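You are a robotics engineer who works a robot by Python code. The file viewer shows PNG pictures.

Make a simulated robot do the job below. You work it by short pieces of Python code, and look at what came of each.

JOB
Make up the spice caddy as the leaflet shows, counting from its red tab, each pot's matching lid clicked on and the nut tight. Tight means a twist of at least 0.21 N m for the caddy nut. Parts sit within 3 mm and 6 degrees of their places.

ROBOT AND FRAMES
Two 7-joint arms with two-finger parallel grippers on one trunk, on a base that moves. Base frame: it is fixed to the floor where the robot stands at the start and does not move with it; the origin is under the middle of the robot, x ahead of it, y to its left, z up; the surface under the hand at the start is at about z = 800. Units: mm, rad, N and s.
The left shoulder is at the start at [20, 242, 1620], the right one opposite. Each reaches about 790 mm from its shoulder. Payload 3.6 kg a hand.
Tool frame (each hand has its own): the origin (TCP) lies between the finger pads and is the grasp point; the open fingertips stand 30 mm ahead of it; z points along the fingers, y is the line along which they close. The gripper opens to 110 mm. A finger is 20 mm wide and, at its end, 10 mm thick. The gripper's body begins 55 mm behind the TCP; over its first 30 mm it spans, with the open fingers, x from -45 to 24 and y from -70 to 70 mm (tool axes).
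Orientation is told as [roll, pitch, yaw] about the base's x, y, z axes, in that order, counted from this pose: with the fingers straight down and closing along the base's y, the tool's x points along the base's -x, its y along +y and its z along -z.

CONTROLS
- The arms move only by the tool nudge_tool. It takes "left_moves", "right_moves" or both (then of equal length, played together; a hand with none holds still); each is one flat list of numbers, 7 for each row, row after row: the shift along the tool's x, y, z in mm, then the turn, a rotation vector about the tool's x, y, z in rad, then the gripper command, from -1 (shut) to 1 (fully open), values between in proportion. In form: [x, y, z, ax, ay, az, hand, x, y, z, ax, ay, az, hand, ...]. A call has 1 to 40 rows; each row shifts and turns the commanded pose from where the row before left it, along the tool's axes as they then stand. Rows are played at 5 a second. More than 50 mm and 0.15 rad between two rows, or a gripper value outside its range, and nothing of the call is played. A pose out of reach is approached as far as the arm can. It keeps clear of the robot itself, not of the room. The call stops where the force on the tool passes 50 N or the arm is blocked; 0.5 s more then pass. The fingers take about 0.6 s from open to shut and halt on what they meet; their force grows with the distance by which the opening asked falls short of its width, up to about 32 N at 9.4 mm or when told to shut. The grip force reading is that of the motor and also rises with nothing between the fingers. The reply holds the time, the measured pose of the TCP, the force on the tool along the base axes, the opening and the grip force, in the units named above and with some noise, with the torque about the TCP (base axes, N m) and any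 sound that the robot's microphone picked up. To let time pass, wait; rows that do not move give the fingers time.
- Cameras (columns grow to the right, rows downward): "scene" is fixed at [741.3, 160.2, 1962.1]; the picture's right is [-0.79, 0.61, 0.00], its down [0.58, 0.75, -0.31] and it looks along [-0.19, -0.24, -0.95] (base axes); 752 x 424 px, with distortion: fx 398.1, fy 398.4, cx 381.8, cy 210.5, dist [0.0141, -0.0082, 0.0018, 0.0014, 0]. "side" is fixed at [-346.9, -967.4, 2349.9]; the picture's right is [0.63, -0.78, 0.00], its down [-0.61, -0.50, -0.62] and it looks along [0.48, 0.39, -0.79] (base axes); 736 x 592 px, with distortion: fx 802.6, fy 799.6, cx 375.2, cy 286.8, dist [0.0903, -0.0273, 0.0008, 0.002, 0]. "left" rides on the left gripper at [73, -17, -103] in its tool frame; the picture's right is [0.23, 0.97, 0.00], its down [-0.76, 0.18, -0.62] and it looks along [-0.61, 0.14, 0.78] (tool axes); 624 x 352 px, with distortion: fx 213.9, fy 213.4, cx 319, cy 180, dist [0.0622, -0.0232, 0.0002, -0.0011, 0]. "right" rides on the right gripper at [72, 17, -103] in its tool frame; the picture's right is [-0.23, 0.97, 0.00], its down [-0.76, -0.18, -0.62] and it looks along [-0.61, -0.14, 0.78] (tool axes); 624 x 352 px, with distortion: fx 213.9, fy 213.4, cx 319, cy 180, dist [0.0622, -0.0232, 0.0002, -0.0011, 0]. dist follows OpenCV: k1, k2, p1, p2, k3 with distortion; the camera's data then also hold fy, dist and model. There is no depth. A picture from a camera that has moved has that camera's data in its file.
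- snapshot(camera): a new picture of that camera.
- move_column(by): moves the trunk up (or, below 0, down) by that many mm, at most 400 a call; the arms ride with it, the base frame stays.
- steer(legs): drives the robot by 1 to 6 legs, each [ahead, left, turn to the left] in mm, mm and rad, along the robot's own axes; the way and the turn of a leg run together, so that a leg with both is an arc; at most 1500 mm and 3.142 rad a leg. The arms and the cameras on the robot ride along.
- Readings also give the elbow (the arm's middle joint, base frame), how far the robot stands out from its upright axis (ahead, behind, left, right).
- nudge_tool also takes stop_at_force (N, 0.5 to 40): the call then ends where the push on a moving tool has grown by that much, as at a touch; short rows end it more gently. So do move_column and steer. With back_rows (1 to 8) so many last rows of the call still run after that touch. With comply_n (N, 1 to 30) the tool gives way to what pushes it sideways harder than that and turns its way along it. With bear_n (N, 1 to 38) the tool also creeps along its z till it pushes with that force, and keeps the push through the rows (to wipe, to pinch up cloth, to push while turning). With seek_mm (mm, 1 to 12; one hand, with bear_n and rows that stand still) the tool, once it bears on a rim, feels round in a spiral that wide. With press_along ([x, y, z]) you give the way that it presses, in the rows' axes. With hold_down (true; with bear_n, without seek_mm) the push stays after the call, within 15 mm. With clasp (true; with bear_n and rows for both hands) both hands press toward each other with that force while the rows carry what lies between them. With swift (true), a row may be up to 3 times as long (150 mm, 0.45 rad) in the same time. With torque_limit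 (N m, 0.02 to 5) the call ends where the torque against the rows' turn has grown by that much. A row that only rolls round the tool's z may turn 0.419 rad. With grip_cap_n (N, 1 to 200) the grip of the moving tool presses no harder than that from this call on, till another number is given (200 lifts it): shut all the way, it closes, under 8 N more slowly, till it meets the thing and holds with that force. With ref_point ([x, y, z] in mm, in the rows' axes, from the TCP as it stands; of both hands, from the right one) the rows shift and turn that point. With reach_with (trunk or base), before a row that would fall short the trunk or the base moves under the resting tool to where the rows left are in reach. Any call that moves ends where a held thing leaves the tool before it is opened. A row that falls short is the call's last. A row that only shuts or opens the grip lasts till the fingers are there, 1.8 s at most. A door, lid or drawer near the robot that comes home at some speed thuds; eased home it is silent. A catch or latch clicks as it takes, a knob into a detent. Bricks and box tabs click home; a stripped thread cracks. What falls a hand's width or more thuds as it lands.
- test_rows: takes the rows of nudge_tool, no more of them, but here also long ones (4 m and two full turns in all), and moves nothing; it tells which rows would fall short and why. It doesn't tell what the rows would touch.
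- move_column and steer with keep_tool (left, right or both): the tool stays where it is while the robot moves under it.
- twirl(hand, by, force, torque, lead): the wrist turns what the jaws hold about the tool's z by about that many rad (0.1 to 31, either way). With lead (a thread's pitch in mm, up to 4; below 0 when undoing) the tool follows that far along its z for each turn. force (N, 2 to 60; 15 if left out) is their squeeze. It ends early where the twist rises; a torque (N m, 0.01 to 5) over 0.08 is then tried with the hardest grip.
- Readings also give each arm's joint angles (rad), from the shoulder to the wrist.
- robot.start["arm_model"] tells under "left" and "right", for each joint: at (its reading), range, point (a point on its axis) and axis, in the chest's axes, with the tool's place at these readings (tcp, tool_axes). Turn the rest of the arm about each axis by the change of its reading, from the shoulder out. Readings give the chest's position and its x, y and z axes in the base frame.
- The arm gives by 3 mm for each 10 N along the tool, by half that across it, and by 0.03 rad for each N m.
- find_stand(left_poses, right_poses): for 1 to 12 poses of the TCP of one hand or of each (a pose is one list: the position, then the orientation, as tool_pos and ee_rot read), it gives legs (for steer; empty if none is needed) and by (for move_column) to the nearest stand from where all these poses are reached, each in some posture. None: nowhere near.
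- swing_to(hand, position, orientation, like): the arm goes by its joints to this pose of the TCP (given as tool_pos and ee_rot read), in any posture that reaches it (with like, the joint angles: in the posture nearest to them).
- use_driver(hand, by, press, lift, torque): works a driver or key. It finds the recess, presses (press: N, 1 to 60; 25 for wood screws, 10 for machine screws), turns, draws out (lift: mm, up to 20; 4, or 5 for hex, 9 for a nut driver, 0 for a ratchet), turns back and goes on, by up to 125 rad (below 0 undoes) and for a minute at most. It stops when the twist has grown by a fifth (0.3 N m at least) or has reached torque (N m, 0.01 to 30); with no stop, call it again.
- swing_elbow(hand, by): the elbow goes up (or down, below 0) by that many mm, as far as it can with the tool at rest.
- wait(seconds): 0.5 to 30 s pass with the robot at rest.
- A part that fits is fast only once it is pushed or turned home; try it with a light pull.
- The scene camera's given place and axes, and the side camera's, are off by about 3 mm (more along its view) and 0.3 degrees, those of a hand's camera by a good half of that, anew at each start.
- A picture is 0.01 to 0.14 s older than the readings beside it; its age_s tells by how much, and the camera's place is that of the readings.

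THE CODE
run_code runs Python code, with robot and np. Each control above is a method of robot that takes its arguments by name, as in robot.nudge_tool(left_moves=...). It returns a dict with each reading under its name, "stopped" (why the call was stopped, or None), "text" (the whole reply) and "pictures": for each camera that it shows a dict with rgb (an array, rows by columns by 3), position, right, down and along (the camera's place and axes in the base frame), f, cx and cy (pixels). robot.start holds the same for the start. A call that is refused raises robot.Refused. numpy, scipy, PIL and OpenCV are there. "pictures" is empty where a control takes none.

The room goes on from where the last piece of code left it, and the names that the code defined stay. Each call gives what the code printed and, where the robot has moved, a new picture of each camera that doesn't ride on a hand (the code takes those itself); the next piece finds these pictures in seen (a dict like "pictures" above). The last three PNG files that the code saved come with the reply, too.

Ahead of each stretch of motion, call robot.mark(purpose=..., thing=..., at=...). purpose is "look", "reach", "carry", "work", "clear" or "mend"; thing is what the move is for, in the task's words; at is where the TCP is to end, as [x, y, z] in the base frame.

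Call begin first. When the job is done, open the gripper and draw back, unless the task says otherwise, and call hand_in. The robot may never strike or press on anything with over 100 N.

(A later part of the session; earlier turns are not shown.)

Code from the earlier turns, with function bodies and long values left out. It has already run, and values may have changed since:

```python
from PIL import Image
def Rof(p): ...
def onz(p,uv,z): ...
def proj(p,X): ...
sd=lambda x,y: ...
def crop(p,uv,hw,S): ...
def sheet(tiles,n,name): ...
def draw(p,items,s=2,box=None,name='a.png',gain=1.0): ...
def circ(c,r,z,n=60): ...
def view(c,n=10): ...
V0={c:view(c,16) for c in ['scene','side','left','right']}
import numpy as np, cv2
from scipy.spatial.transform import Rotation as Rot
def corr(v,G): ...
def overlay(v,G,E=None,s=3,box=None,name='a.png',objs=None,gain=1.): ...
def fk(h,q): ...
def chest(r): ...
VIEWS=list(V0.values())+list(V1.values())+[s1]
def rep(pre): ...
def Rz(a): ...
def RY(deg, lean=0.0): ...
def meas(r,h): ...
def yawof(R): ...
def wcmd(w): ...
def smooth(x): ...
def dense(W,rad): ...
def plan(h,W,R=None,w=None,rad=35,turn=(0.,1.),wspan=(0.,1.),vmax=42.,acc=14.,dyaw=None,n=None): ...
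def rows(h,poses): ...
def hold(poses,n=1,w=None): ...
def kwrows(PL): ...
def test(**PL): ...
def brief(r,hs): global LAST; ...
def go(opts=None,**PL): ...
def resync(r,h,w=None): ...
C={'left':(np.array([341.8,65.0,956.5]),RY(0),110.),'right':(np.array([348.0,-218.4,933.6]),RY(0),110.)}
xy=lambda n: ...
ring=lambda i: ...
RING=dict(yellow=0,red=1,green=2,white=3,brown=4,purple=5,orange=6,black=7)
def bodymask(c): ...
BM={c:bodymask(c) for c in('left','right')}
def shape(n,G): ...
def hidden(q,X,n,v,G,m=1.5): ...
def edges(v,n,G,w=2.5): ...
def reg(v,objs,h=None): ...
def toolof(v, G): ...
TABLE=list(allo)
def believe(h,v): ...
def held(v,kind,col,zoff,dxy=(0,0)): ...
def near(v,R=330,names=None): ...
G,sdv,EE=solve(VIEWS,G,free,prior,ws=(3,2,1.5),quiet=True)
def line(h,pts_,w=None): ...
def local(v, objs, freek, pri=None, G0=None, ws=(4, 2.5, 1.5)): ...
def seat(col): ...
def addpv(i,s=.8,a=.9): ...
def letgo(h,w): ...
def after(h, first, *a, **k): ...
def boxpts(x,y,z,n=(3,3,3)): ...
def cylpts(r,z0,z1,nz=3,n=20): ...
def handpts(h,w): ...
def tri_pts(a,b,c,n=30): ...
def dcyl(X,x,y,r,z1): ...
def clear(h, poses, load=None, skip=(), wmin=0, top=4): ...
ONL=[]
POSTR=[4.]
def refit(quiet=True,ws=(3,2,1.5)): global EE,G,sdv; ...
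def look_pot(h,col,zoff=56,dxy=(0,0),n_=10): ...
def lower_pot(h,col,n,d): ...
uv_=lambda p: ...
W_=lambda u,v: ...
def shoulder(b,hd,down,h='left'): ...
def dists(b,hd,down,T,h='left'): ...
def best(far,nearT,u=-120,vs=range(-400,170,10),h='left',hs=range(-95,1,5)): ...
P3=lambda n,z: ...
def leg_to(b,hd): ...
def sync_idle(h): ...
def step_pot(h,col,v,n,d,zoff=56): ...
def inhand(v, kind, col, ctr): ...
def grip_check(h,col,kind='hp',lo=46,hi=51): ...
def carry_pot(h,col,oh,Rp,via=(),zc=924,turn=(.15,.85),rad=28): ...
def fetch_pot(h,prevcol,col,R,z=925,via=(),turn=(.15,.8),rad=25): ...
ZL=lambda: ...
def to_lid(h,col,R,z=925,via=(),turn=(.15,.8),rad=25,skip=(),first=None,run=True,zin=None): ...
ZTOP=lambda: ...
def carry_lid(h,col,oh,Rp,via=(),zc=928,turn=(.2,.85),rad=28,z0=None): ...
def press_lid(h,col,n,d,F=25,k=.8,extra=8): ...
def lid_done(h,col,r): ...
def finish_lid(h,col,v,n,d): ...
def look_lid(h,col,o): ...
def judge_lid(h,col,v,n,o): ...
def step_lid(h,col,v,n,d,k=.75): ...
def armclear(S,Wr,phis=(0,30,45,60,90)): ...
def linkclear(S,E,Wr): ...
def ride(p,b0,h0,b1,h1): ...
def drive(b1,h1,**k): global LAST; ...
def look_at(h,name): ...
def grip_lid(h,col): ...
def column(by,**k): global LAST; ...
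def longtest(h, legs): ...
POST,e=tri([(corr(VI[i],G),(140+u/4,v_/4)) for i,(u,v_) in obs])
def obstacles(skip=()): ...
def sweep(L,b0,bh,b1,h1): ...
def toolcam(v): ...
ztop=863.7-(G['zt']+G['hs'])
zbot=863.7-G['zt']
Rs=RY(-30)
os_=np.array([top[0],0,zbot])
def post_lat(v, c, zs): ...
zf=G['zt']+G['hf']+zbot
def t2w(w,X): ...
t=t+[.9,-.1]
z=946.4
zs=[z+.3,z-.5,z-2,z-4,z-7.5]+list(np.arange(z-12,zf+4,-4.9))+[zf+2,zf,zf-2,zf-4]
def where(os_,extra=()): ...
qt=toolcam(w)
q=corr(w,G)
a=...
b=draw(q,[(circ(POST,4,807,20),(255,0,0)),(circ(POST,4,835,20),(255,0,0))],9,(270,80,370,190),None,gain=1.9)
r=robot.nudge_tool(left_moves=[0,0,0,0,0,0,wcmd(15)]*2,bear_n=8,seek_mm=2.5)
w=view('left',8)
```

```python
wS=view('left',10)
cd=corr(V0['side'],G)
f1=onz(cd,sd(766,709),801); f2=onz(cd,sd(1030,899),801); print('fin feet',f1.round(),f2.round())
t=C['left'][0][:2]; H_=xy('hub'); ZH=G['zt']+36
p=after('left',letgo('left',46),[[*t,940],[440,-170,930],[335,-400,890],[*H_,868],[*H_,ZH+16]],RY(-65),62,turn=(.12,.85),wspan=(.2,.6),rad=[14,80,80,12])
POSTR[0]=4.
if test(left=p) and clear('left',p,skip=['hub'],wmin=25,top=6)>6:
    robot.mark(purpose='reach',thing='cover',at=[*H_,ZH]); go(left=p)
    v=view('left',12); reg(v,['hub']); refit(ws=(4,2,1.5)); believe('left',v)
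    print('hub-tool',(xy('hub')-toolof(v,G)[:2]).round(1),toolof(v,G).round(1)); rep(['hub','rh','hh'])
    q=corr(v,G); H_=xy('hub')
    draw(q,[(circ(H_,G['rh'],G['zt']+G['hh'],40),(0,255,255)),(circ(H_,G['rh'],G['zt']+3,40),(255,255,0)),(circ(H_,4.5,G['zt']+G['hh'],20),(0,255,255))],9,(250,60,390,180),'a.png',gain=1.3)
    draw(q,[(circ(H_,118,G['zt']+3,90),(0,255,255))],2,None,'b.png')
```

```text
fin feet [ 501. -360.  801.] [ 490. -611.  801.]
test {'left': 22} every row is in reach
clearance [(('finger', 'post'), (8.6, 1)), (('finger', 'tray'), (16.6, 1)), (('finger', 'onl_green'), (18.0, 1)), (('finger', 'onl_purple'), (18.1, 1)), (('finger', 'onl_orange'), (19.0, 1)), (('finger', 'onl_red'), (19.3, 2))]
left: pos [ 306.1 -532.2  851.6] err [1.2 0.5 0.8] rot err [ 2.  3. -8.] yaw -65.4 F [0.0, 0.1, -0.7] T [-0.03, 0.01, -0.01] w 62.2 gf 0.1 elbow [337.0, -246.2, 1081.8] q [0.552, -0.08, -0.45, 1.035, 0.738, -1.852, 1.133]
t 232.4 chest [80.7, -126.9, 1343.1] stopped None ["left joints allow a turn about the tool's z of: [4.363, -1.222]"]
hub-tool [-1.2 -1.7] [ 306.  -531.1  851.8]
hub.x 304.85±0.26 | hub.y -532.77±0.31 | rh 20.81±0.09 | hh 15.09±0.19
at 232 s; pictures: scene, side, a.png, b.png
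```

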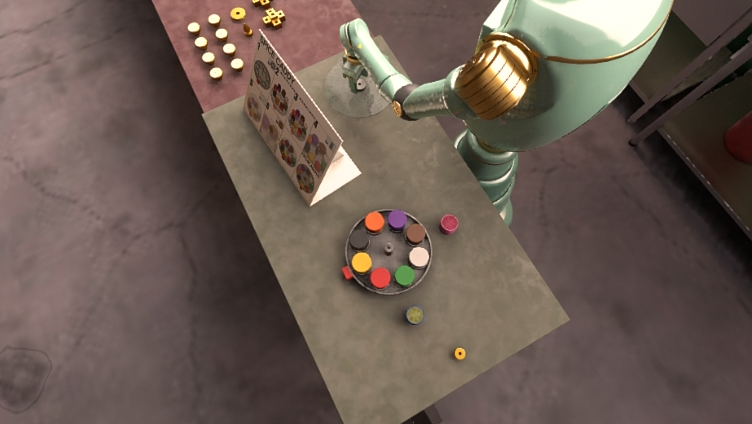

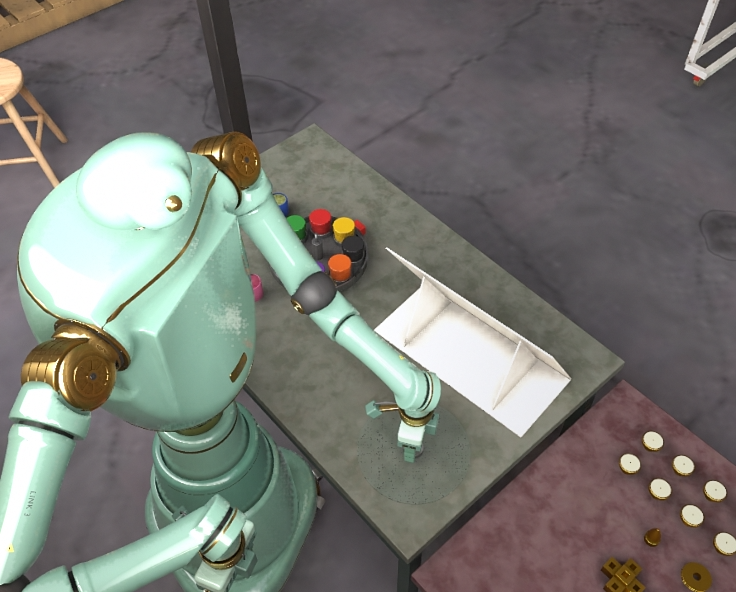

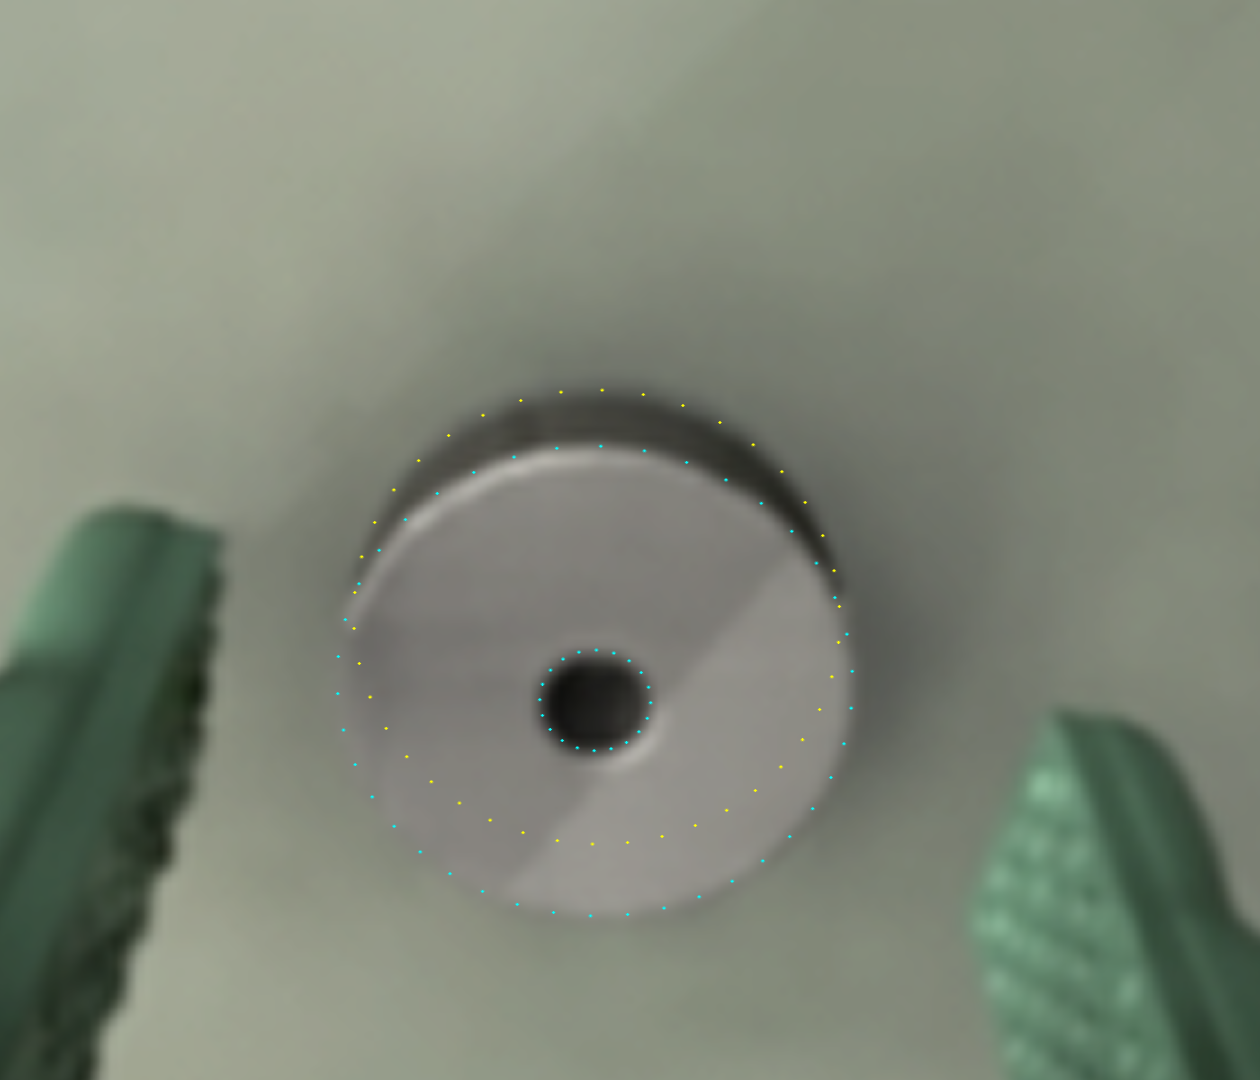

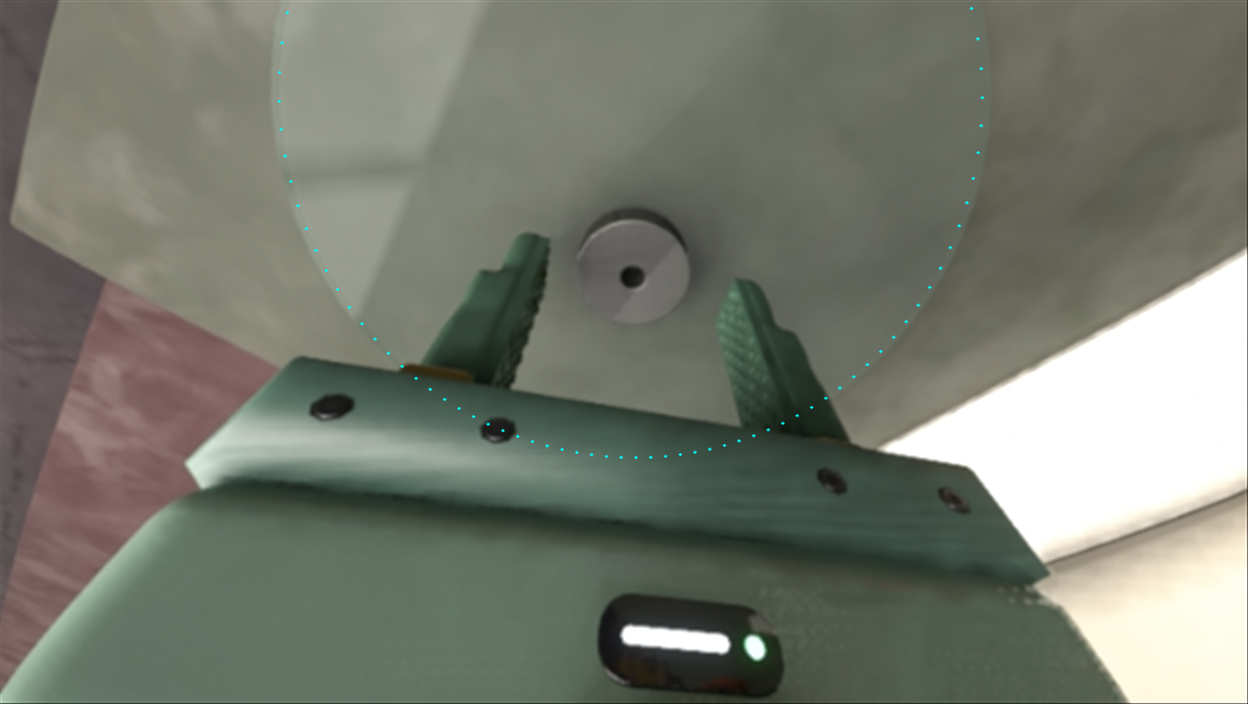

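```python
ZH=G['zt']+35.5; e=H_-C['left'][0][:2]
r=go(left=hold(plan('left',[[*(H_-.2*e),ZH]],acc=6),1,30))
vh=view('left',12); reg(vh,['hub']); refit(ws=(4,2,1.5)); believe('left',vh); TABLE.remove('hub')
def w2t(w,X):
    q=corr(w,G); qt=toolcam(w); return qt['position']+Rof(qt).T@(Rof(q)@(np.array(X)-q['position']))
oc=w2t(vh,[*xy('hub'),G['zt']]); print('cover bottom centre in tool',oc.round(2)); qt=toolcam(vh)
draw(qt,[(circ(oc,G['rh'],oc[2]-G['hh'],40),(0,255,255)),(circ(oc,G['rh'],oc[2]-3,40),(255,255,0)),(circ(oc,4.5,oc[2]-G['hh'],20),(0,255,255))],9,(250,70,390,190),'a.png',gain=1.3)
Rc_=RY(-45); Tp=POST+[0,0,7]-Rc_@oc; T0=C['left'][0]
pc=plan('left',[T0+[0,0,32],[335,-360,895],[420,-170,936],[Tp[0],Tp[1],Tp[2]+14],Tp],Rc_,rad=[20,90,90,12],turn=(.15,.85),vmax=38)
test(left=pc); clear('left',pc,(121,oc[2],oc[2]-4),wmin=42,top=6)
print(min(np.linalg.norm(p_[0][:2]-LAST['robot x, y, heading'][:2]) for p_ in pc)-121,[ (p_[0]).round() for p_ in pc[-10:]])
```

```text
left: pos [ 304.2 -534.7  834.2] err [-0.9 -2.3 -0.1] rot err [ 1.  4. -5.] yaw -65.3 F [-1.0, -0.5, 0.5] T [-0.02, -0.03, 0.02] w 41.6 gf 32.2 elbow [333.8, -252.0, 1091.1] q [0.574, -0.084, -0.475, 0.937, 0.707, -1.744, 1.089]
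t 234.2 chest [80.5, -127.0, 1343.1] stopped None ["left joints allow a turn about the tool's z of: [4.363, -1.396]"]
cover bottom centre in tool [ 0.05 -0.07 34.85]
test {'left': 21} every row is in reach
clearance [(('load', 'post'), (14.0, 16)), (('finger', 'post'), (20.8, 21)), (('load', 'onl_purple'), (35.4, 13)), (('load', 'onl_orange'), (38.5, 13)), (('load', 'leaflet'), (40.0, 9)), (('load', 'onl_brown'), (41.0, 21))]
221.04008111068623 [array([ 405., -210.,  927.]), array([ 425., -180.,  932.]), array([ 447., -151.,  936.]), array([ 471., -124.,  940.]), array([496., -99., 942.]), array([523., -74., 944.]), array([549., -49., 947.]), array([568., -31., 948.]), array([577., -23., 941.]), array([578., -22., 935.])]
at 234 s; pictures: scene, side, a.png
```

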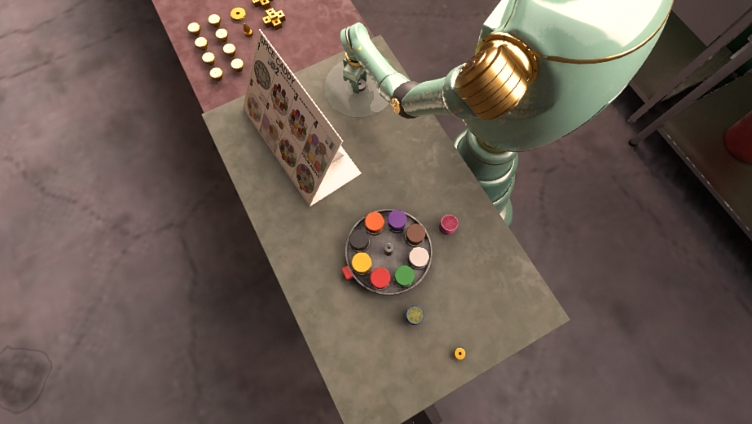

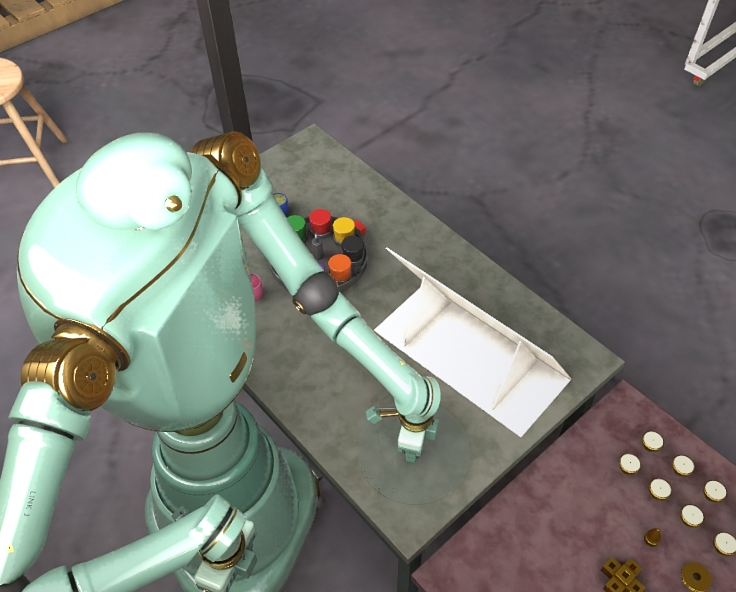

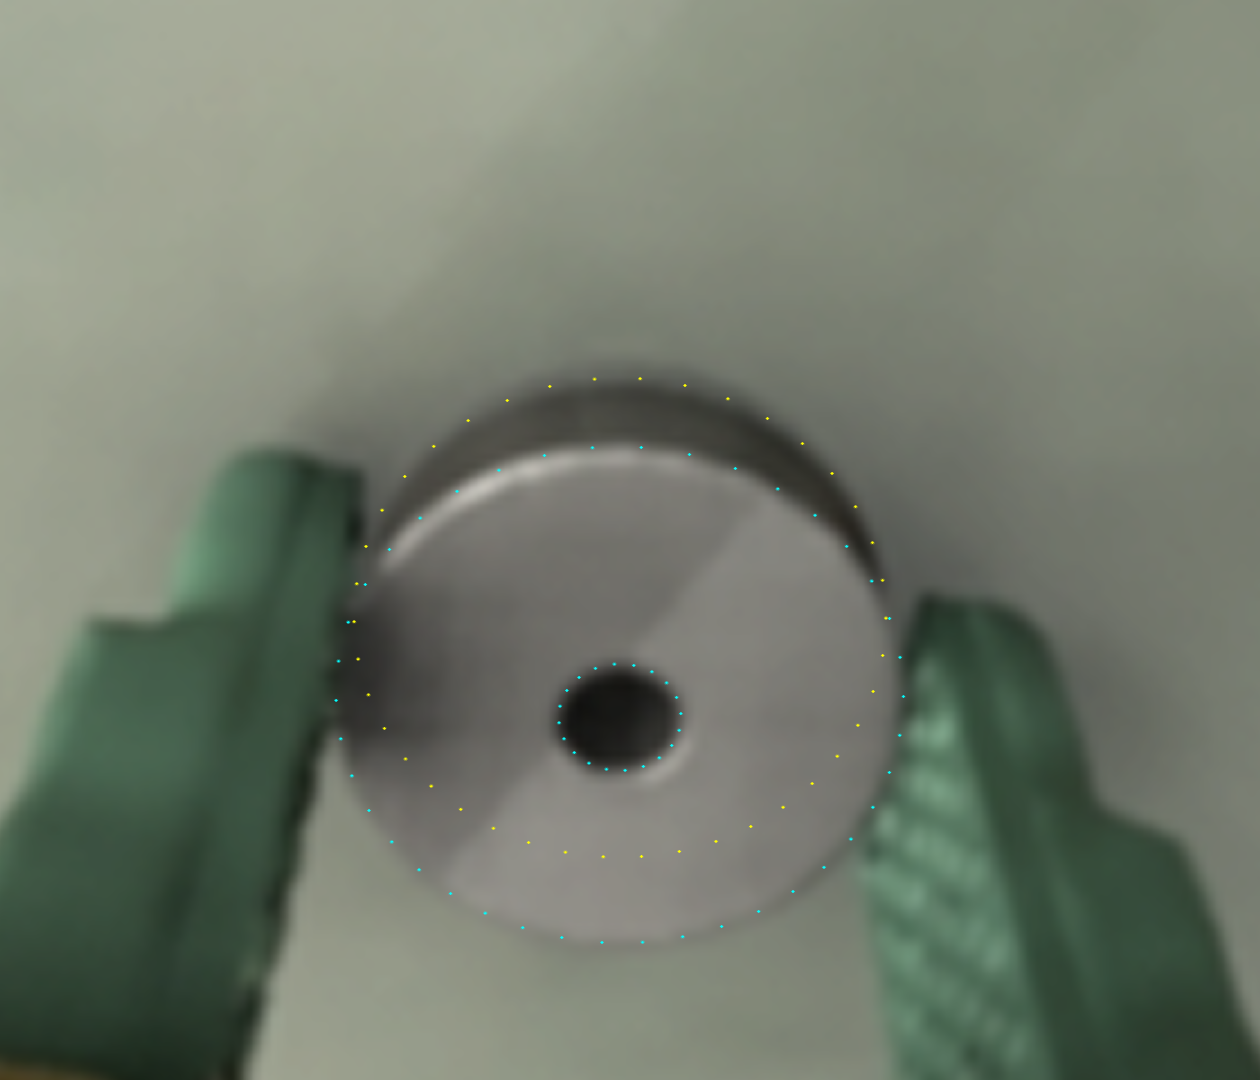

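```python
robot.mark(purpose='carry',thing='cover',at=[*POST[:2],899.5])
r=go(left=pc)
_shape2=shape
def shape(n,G):
    if n=='hubocc': return (*G['hubocc'][:2],21.5,G['hubocc'][2],G['hubocc'][2]+16,'cyl')
    return _shape2(n,G)
def where(os_,occ=None):
    w=view('left',14); reg(w,ONL+['rim']+near(w))
    if occ:
        qt=toolcam(w); m=BM['left'].astype(np.uint8).copy()
        cv2.fillConvexPoly(m,cv2.convexHull(proj(qt,np.vstack([circ(os_,occ[0]+1.5,os_[2]),circ(os_,occ[0]+1.5,os_[2]-occ[1])])).round().astype(np.int32)),1); w['mask']=m>0
    refit(ws=(4,2,1.5)); print('tool-cmd',(toolof(w,G)-C['left'][0]).round(2),{e['n']:len(e['a']) for e in EE[-1]})
    B=t2w(w,os_); print('point-post',(B-POST).round(2)); return w,B
w,B=where(oc,(21,15)); believe('left',w)
qt=toolcam(w)
draw(qt,[(circ(oc,G['rh'],oc[2]-G['hh'],40),(0,255,255)),(circ(oc,G['rh'],oc[2]-3,40),(255,255,0)),(circ(oc,4.5,oc[2]-G['hh'],20),(0,255,255))],9,(250,70,390,190),'a.png',gain=1.3)
overlay(w,G,s=2.4,box=(0,0,624,250),name='b.png')
```

```text
left: pos [579.2 -24.2 933.2] err [ 1.3 -2.  -1.8] rot err [ 6.  8. -1.] yaw -45.0 F [-0.7, 0.4, -2.4] T [0.02, -0.01, -0.01] w 41.6 gf 31.8 elbow [365.3, 162.2, 1141.4] q [-0.827, 0.312, 0.85, 2.114, 1.415, -1.939, 0.632]
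t 238.7 chest [81.0, -126.6, 1342.6] stopped None ["left joints allow a turn about the tool's z of: [3.665, -2.443]"]
tool-cmd [ 3.   -1.29 -3.34] {'onl_orange': 22, 'onl_yellow': 15, 'onl_brown': 15, 'onl_white': 18, 'onl_purple': 31, 'onl_red': 32, 'pot_blue': 30}
point-post [ 2.51 -1.55  3.7 ]
at 239 s; pictures: scene, side, a.png, b.png
```

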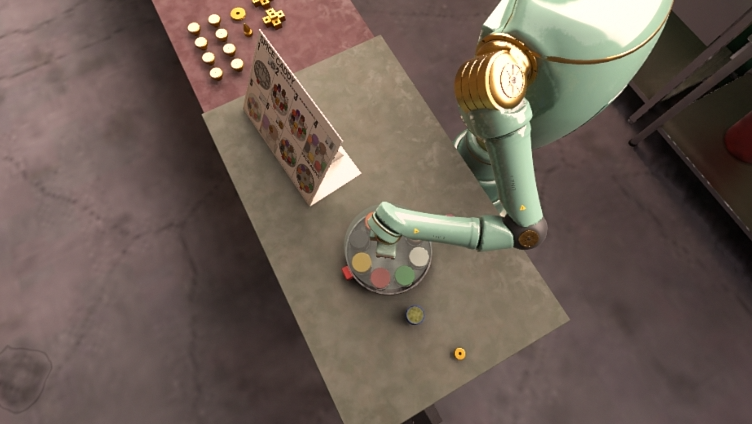

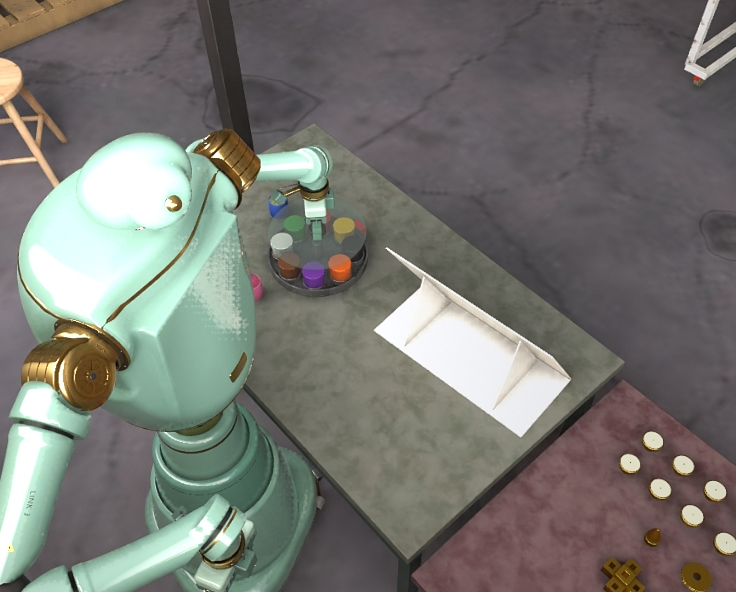

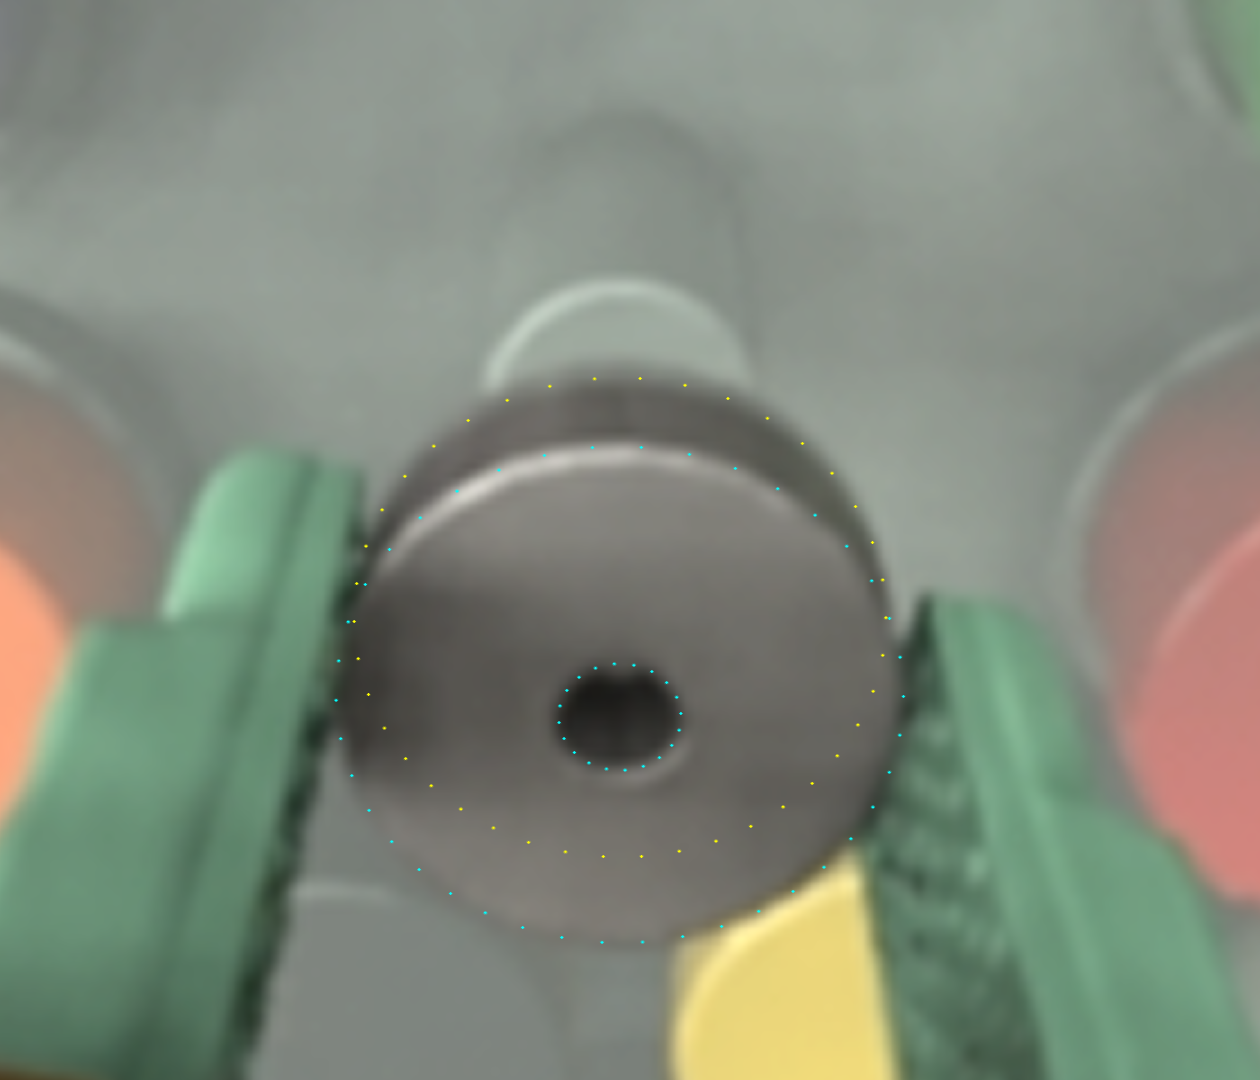

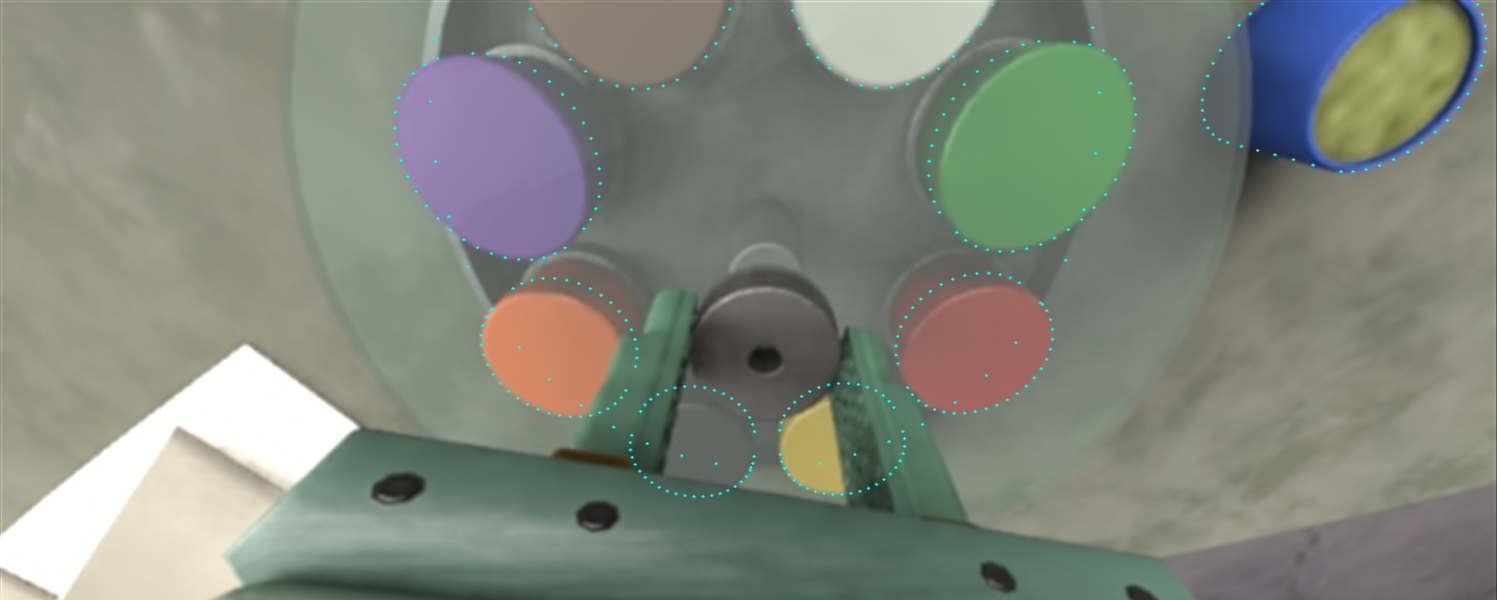

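```python
Rm_=meas(LAST,'left')[1]
Rb=Rot.from_rotvec(.7*Rot.from_matrix(Rm_@Rc_.T).as_rotvec()).as_matrix()@Rc_
p0=C['left'][0]; C['left']=(p0,Rb,30.)
shift=(Rb@oc-Rc_@oc)
tgt=p0-np.r_[(B-POST)[:2]*.85,1.0]+shift
r=go(left=[(tgt,Rc_,30.)])
w,B=where(oc,(21,15)); believe('left',w)
draw(corr(w,G),[(circ(POST,13,G['zt']+G['hf']+G['hs'],40),(255,0,0))],12,(275,80,365,160),'a.png',gain=1.3)
```

```text
left: pos [576.3 -22.9 932.3] err [-2.3 -0.8  1.6] rot err [-4. -1. -4.] yaw -45.2 F [0.3, 0.5, -2.8] T [0.02, 0.0, 0.01] w 41.6 gf 32.1 elbow [358.8, 166.2, 1139.4] q [-0.833, 0.295, 0.852, 2.128, 1.403, -1.929, 0.62]
t 239.2 chest [80.7, -126.5, 1342.6] stopped None ["left joints allow a turn about the tool's z of: [3.665, -2.443]"]
tool-cmd [-1.16 -1.43  1.41] {'onl_orange': 22, 'onl_green': 13, 'onl_yellow': 14, 'onl_brown': 19, 'onl_white': 20, 'onl_purple': 32, 'onl_red': 29, 'rim': 13, 'pot_blue': 32}
point-post [-0.72 -1.12  3.88]
at 239 s; pictures: scene, side, a.png
```

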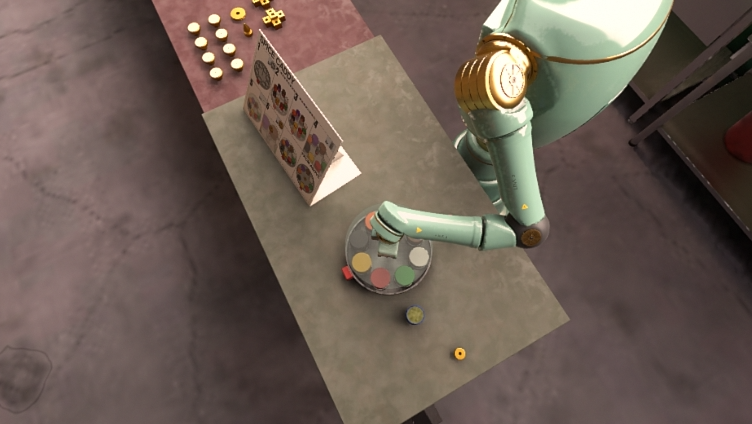

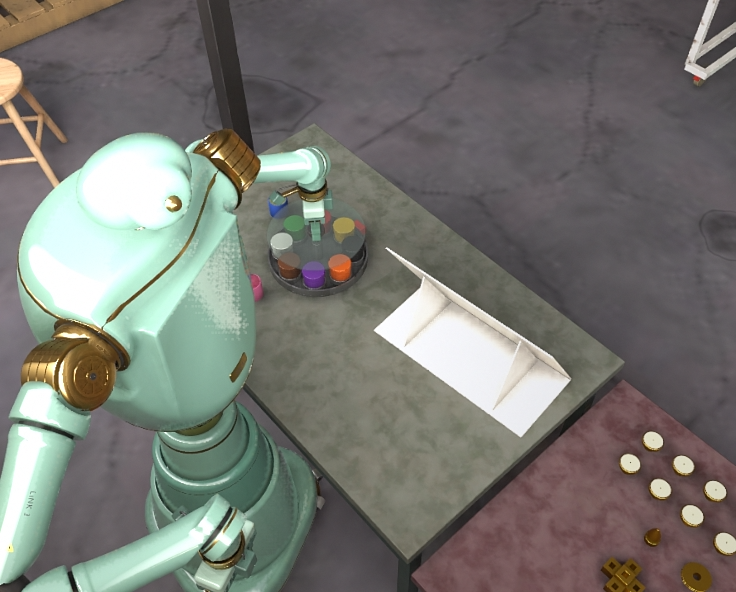

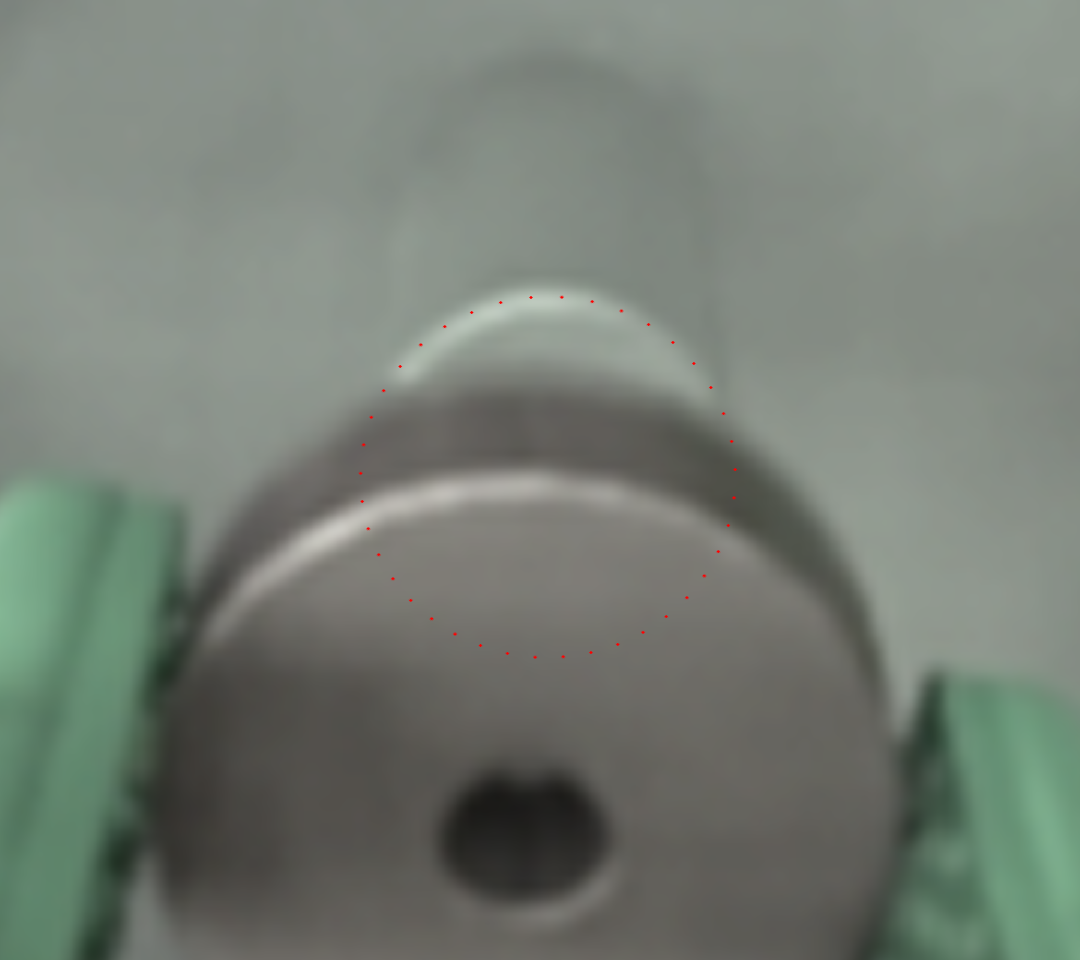

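```python
t=C['left'][0][:2]-(B-POST)[:2]*.7; z=C['left'][0][2]; zf=G['zt']+G['hf']+G['hs']+oc[2]
zs=[z-1.5,z-3.5,z-6,z-9.5,z-13,z-16,z-19]+list(np.arange(z-23,zf+3,-4))+[zf+1,zf-1,zf-3,zf-5]
r=go(dict(stop_at_force=6),left=line('left',[[*t,k] for k in zs])); print('seat expected at',zf)
C['left']=(np.array([*t,r['left_tool_pos'][2]]),Rc_,30.)
w,B=where(oc,(21,15))
Image.fromarray(crop(w,(320,130),70,900)).save('a.png')
```

```text
left: pos [578.6 -22.1 916.4] err [ 0.7  0.6 22. ] rot err [-3.  0. -4.] yaw -45.2 F [-0.4, 0.7, -1.2] T [0.04, 0.0, 0.01] w 41.6 gf 31.9 elbow [354.7, 160.4, 1133.3] q [-0.81, 0.279, 0.829, 2.08, 1.349, -1.885, 0.567]
t 241.4 chest [80.8, -126.6, 1342.6] stopped stopped in row 8 (left hand): the force on the tool changed by as much as was asked; the commanded pose now lies on the row's line, as far along as the tool got ["left joints allow a turn about the tool's z of: [3.665, -2.618]", "stopped in row 8 (left hand): the force on the tool changed by as much as was asked; the commanded pose now lies on the row's line, as far along as the tool got"]
seat expected at 899.3722642001536
tool-cmd [ 0.56  1.29 -0.41] {'onl_orange': 24, 'onl_green': 17, 'onl_brown': 15, 'onl_white': 20, 'onl_purple': 31, 'onl_red': 28, 'rim': 10, 'pot_blue': 23}
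point-post [  0.2    0.97 -12.29]
at 241 s; pictures: scene, side, a.png
```

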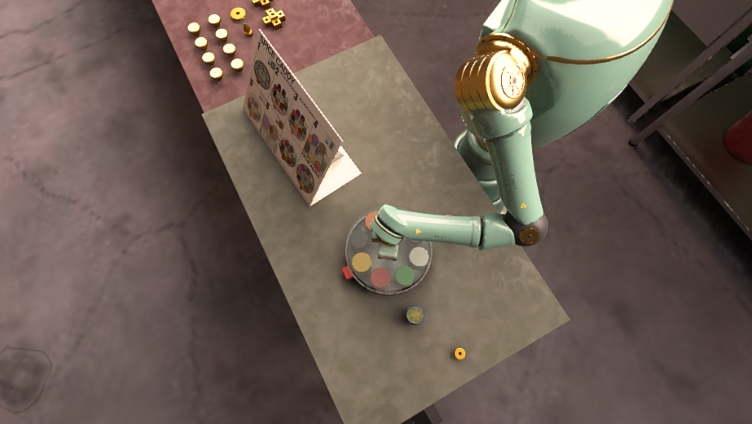

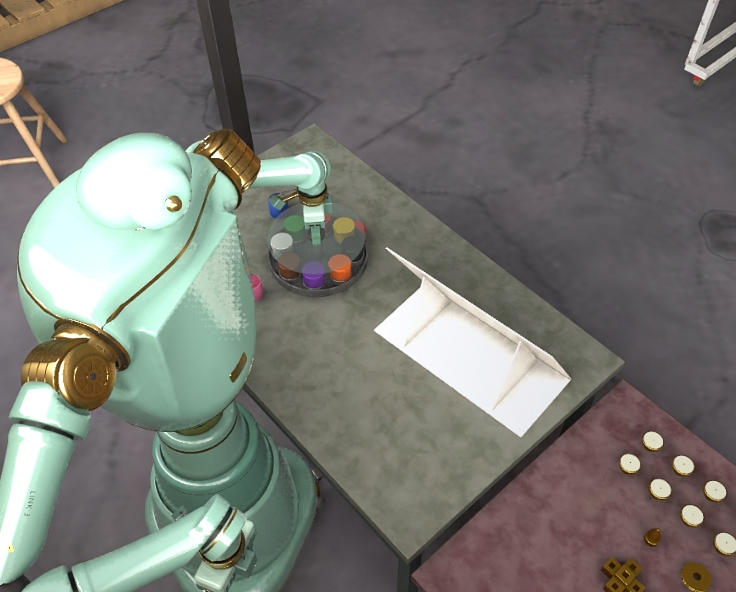

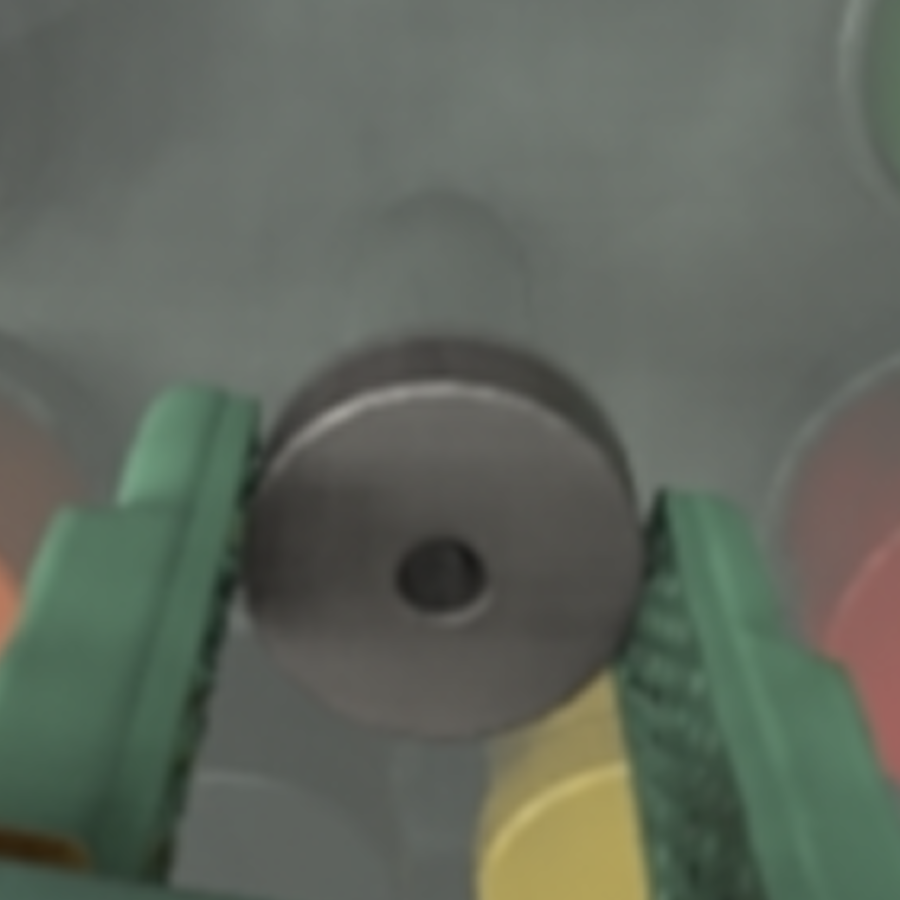

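```python
robot.mark(purpose='work',thing='cover',at=[*POST[:2],zf])
r=robot.nudge_tool(left_moves=[0,0,0,0,0,0,wcmd(30)]*2,bear_n=8,seek_mm=2); brief(r,['left'])
C['left']=(meas(r,'left')[0],Rc_,30.)
w,B=where(oc,(21,15)); print('cover bottom z',B[2],'spacer top',G['zt']+G['hf']+G['hs'])
Image.fromarray(crop(w,(320,130),70,900)).save('a.png')
```

```text
left: pos [579.2 -22.3 899.7] err [  1.3   0.4 -16.7] rot err [-3.  0. -4.] yaw -45.2 F [-0.4, 0.1, -2.7] T [0.02, 0.02, 0.01] w 41.6 gf 31.9 elbow [351.8, 155.5, 1128.2] q [-0.785, 0.269, 0.803, 2.037, 1.299, -1.84, 0.527]
t 245.5 chest [81.0, -126.6, 1342.5] stopped stopped in row 2 (left hand): it sank and bears again, or is held from two sides; the commanded pose is now the measured one ["left joints allow a turn about the tool's z of: [3.665, -2.793]", 'the left tool went since the first touch: [0.6, -1.0, -16.0]', 'stopped in row 2 (left hand): it sank and bears again, or is held from two sides; the commanded pose is now the measured one']
tool-cmd [-0.31  0.1   0.44] {'onl_orange': 13, 'onl_green': 16, 'onl_brown': 14, 'onl_white': 20, 'onl_purple': 31, 'onl_red': 26, 'pot_blue': 29}
point-post [  0.46   0.08 -28.17]
cover bottom z 865.0271489264526 spacer top 864.5198387315555
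at 245 s; pictures: scene, side, a.png
```

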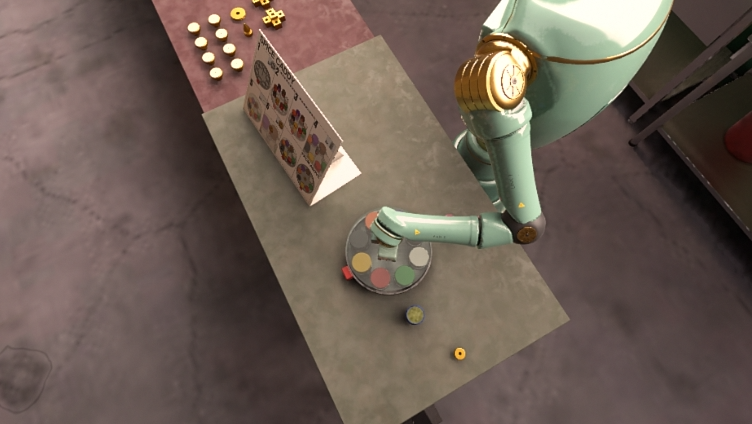

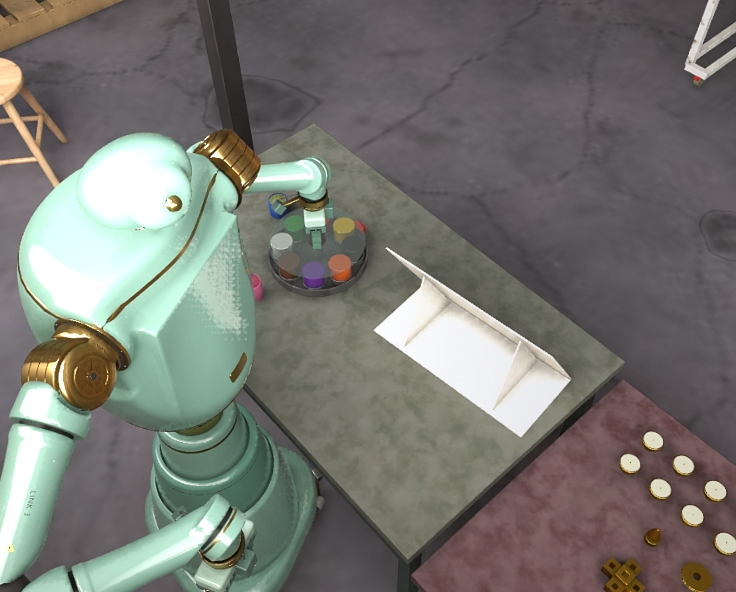

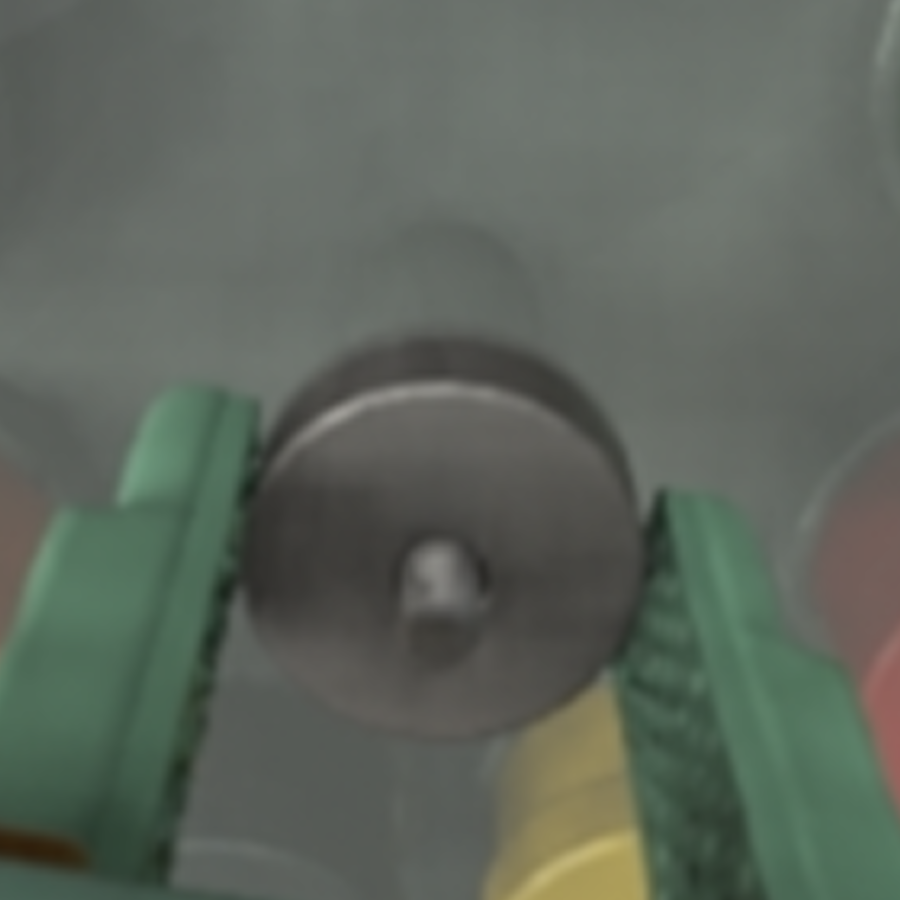

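```python
wC=w; believe('left',w)
T=[];N_=xy('nut'); rep(['nut','rn','hn'])
for x in VIEWS:
    if x['cam']!='left': continue
    q=corr(x,G); c=Rof(q)@(np.r_[N_,806]-q['position'])
    if c[2]<30 or np.abs(c[:2]/c[2]).max()>1.6 or np.linalg.norm(c)>420: continue
    uv=proj(q,[*N_,806])
    if 15<uv[0]<610 and 5<uv[1]<340 and not BM['left'][int(uv[1]),int(uv[0])]:
        hw=26*214/c[2]; im=draw(q,[(circ(N_,G['rn'],G['zt']+G['hn'],24),(0,255,255)),(circ(N_,G['rn'],G['zt']+G['hn0'],24),(255,0,255))],200/hw,(uv[0]-hw,uv[1]-hw,uv[0]+hw,uv[1]+hw),None,gain=1.4)
        im=cv2.resize(im,(400,400)); cv2.putText(im,str(x['id']),(5,20),0,.6,(255,255,255)); T.append(im)
print(len(T)); sheet(T[:12],4,'a.png')
```

```text
nut.x 598.49±0.20 | nut.y 318.28±0.21 | rn 14.30±0.08 | hn0 3.52±0.22 | hn 15.21±0.18
5
at 245 s; pictures: a.png
```

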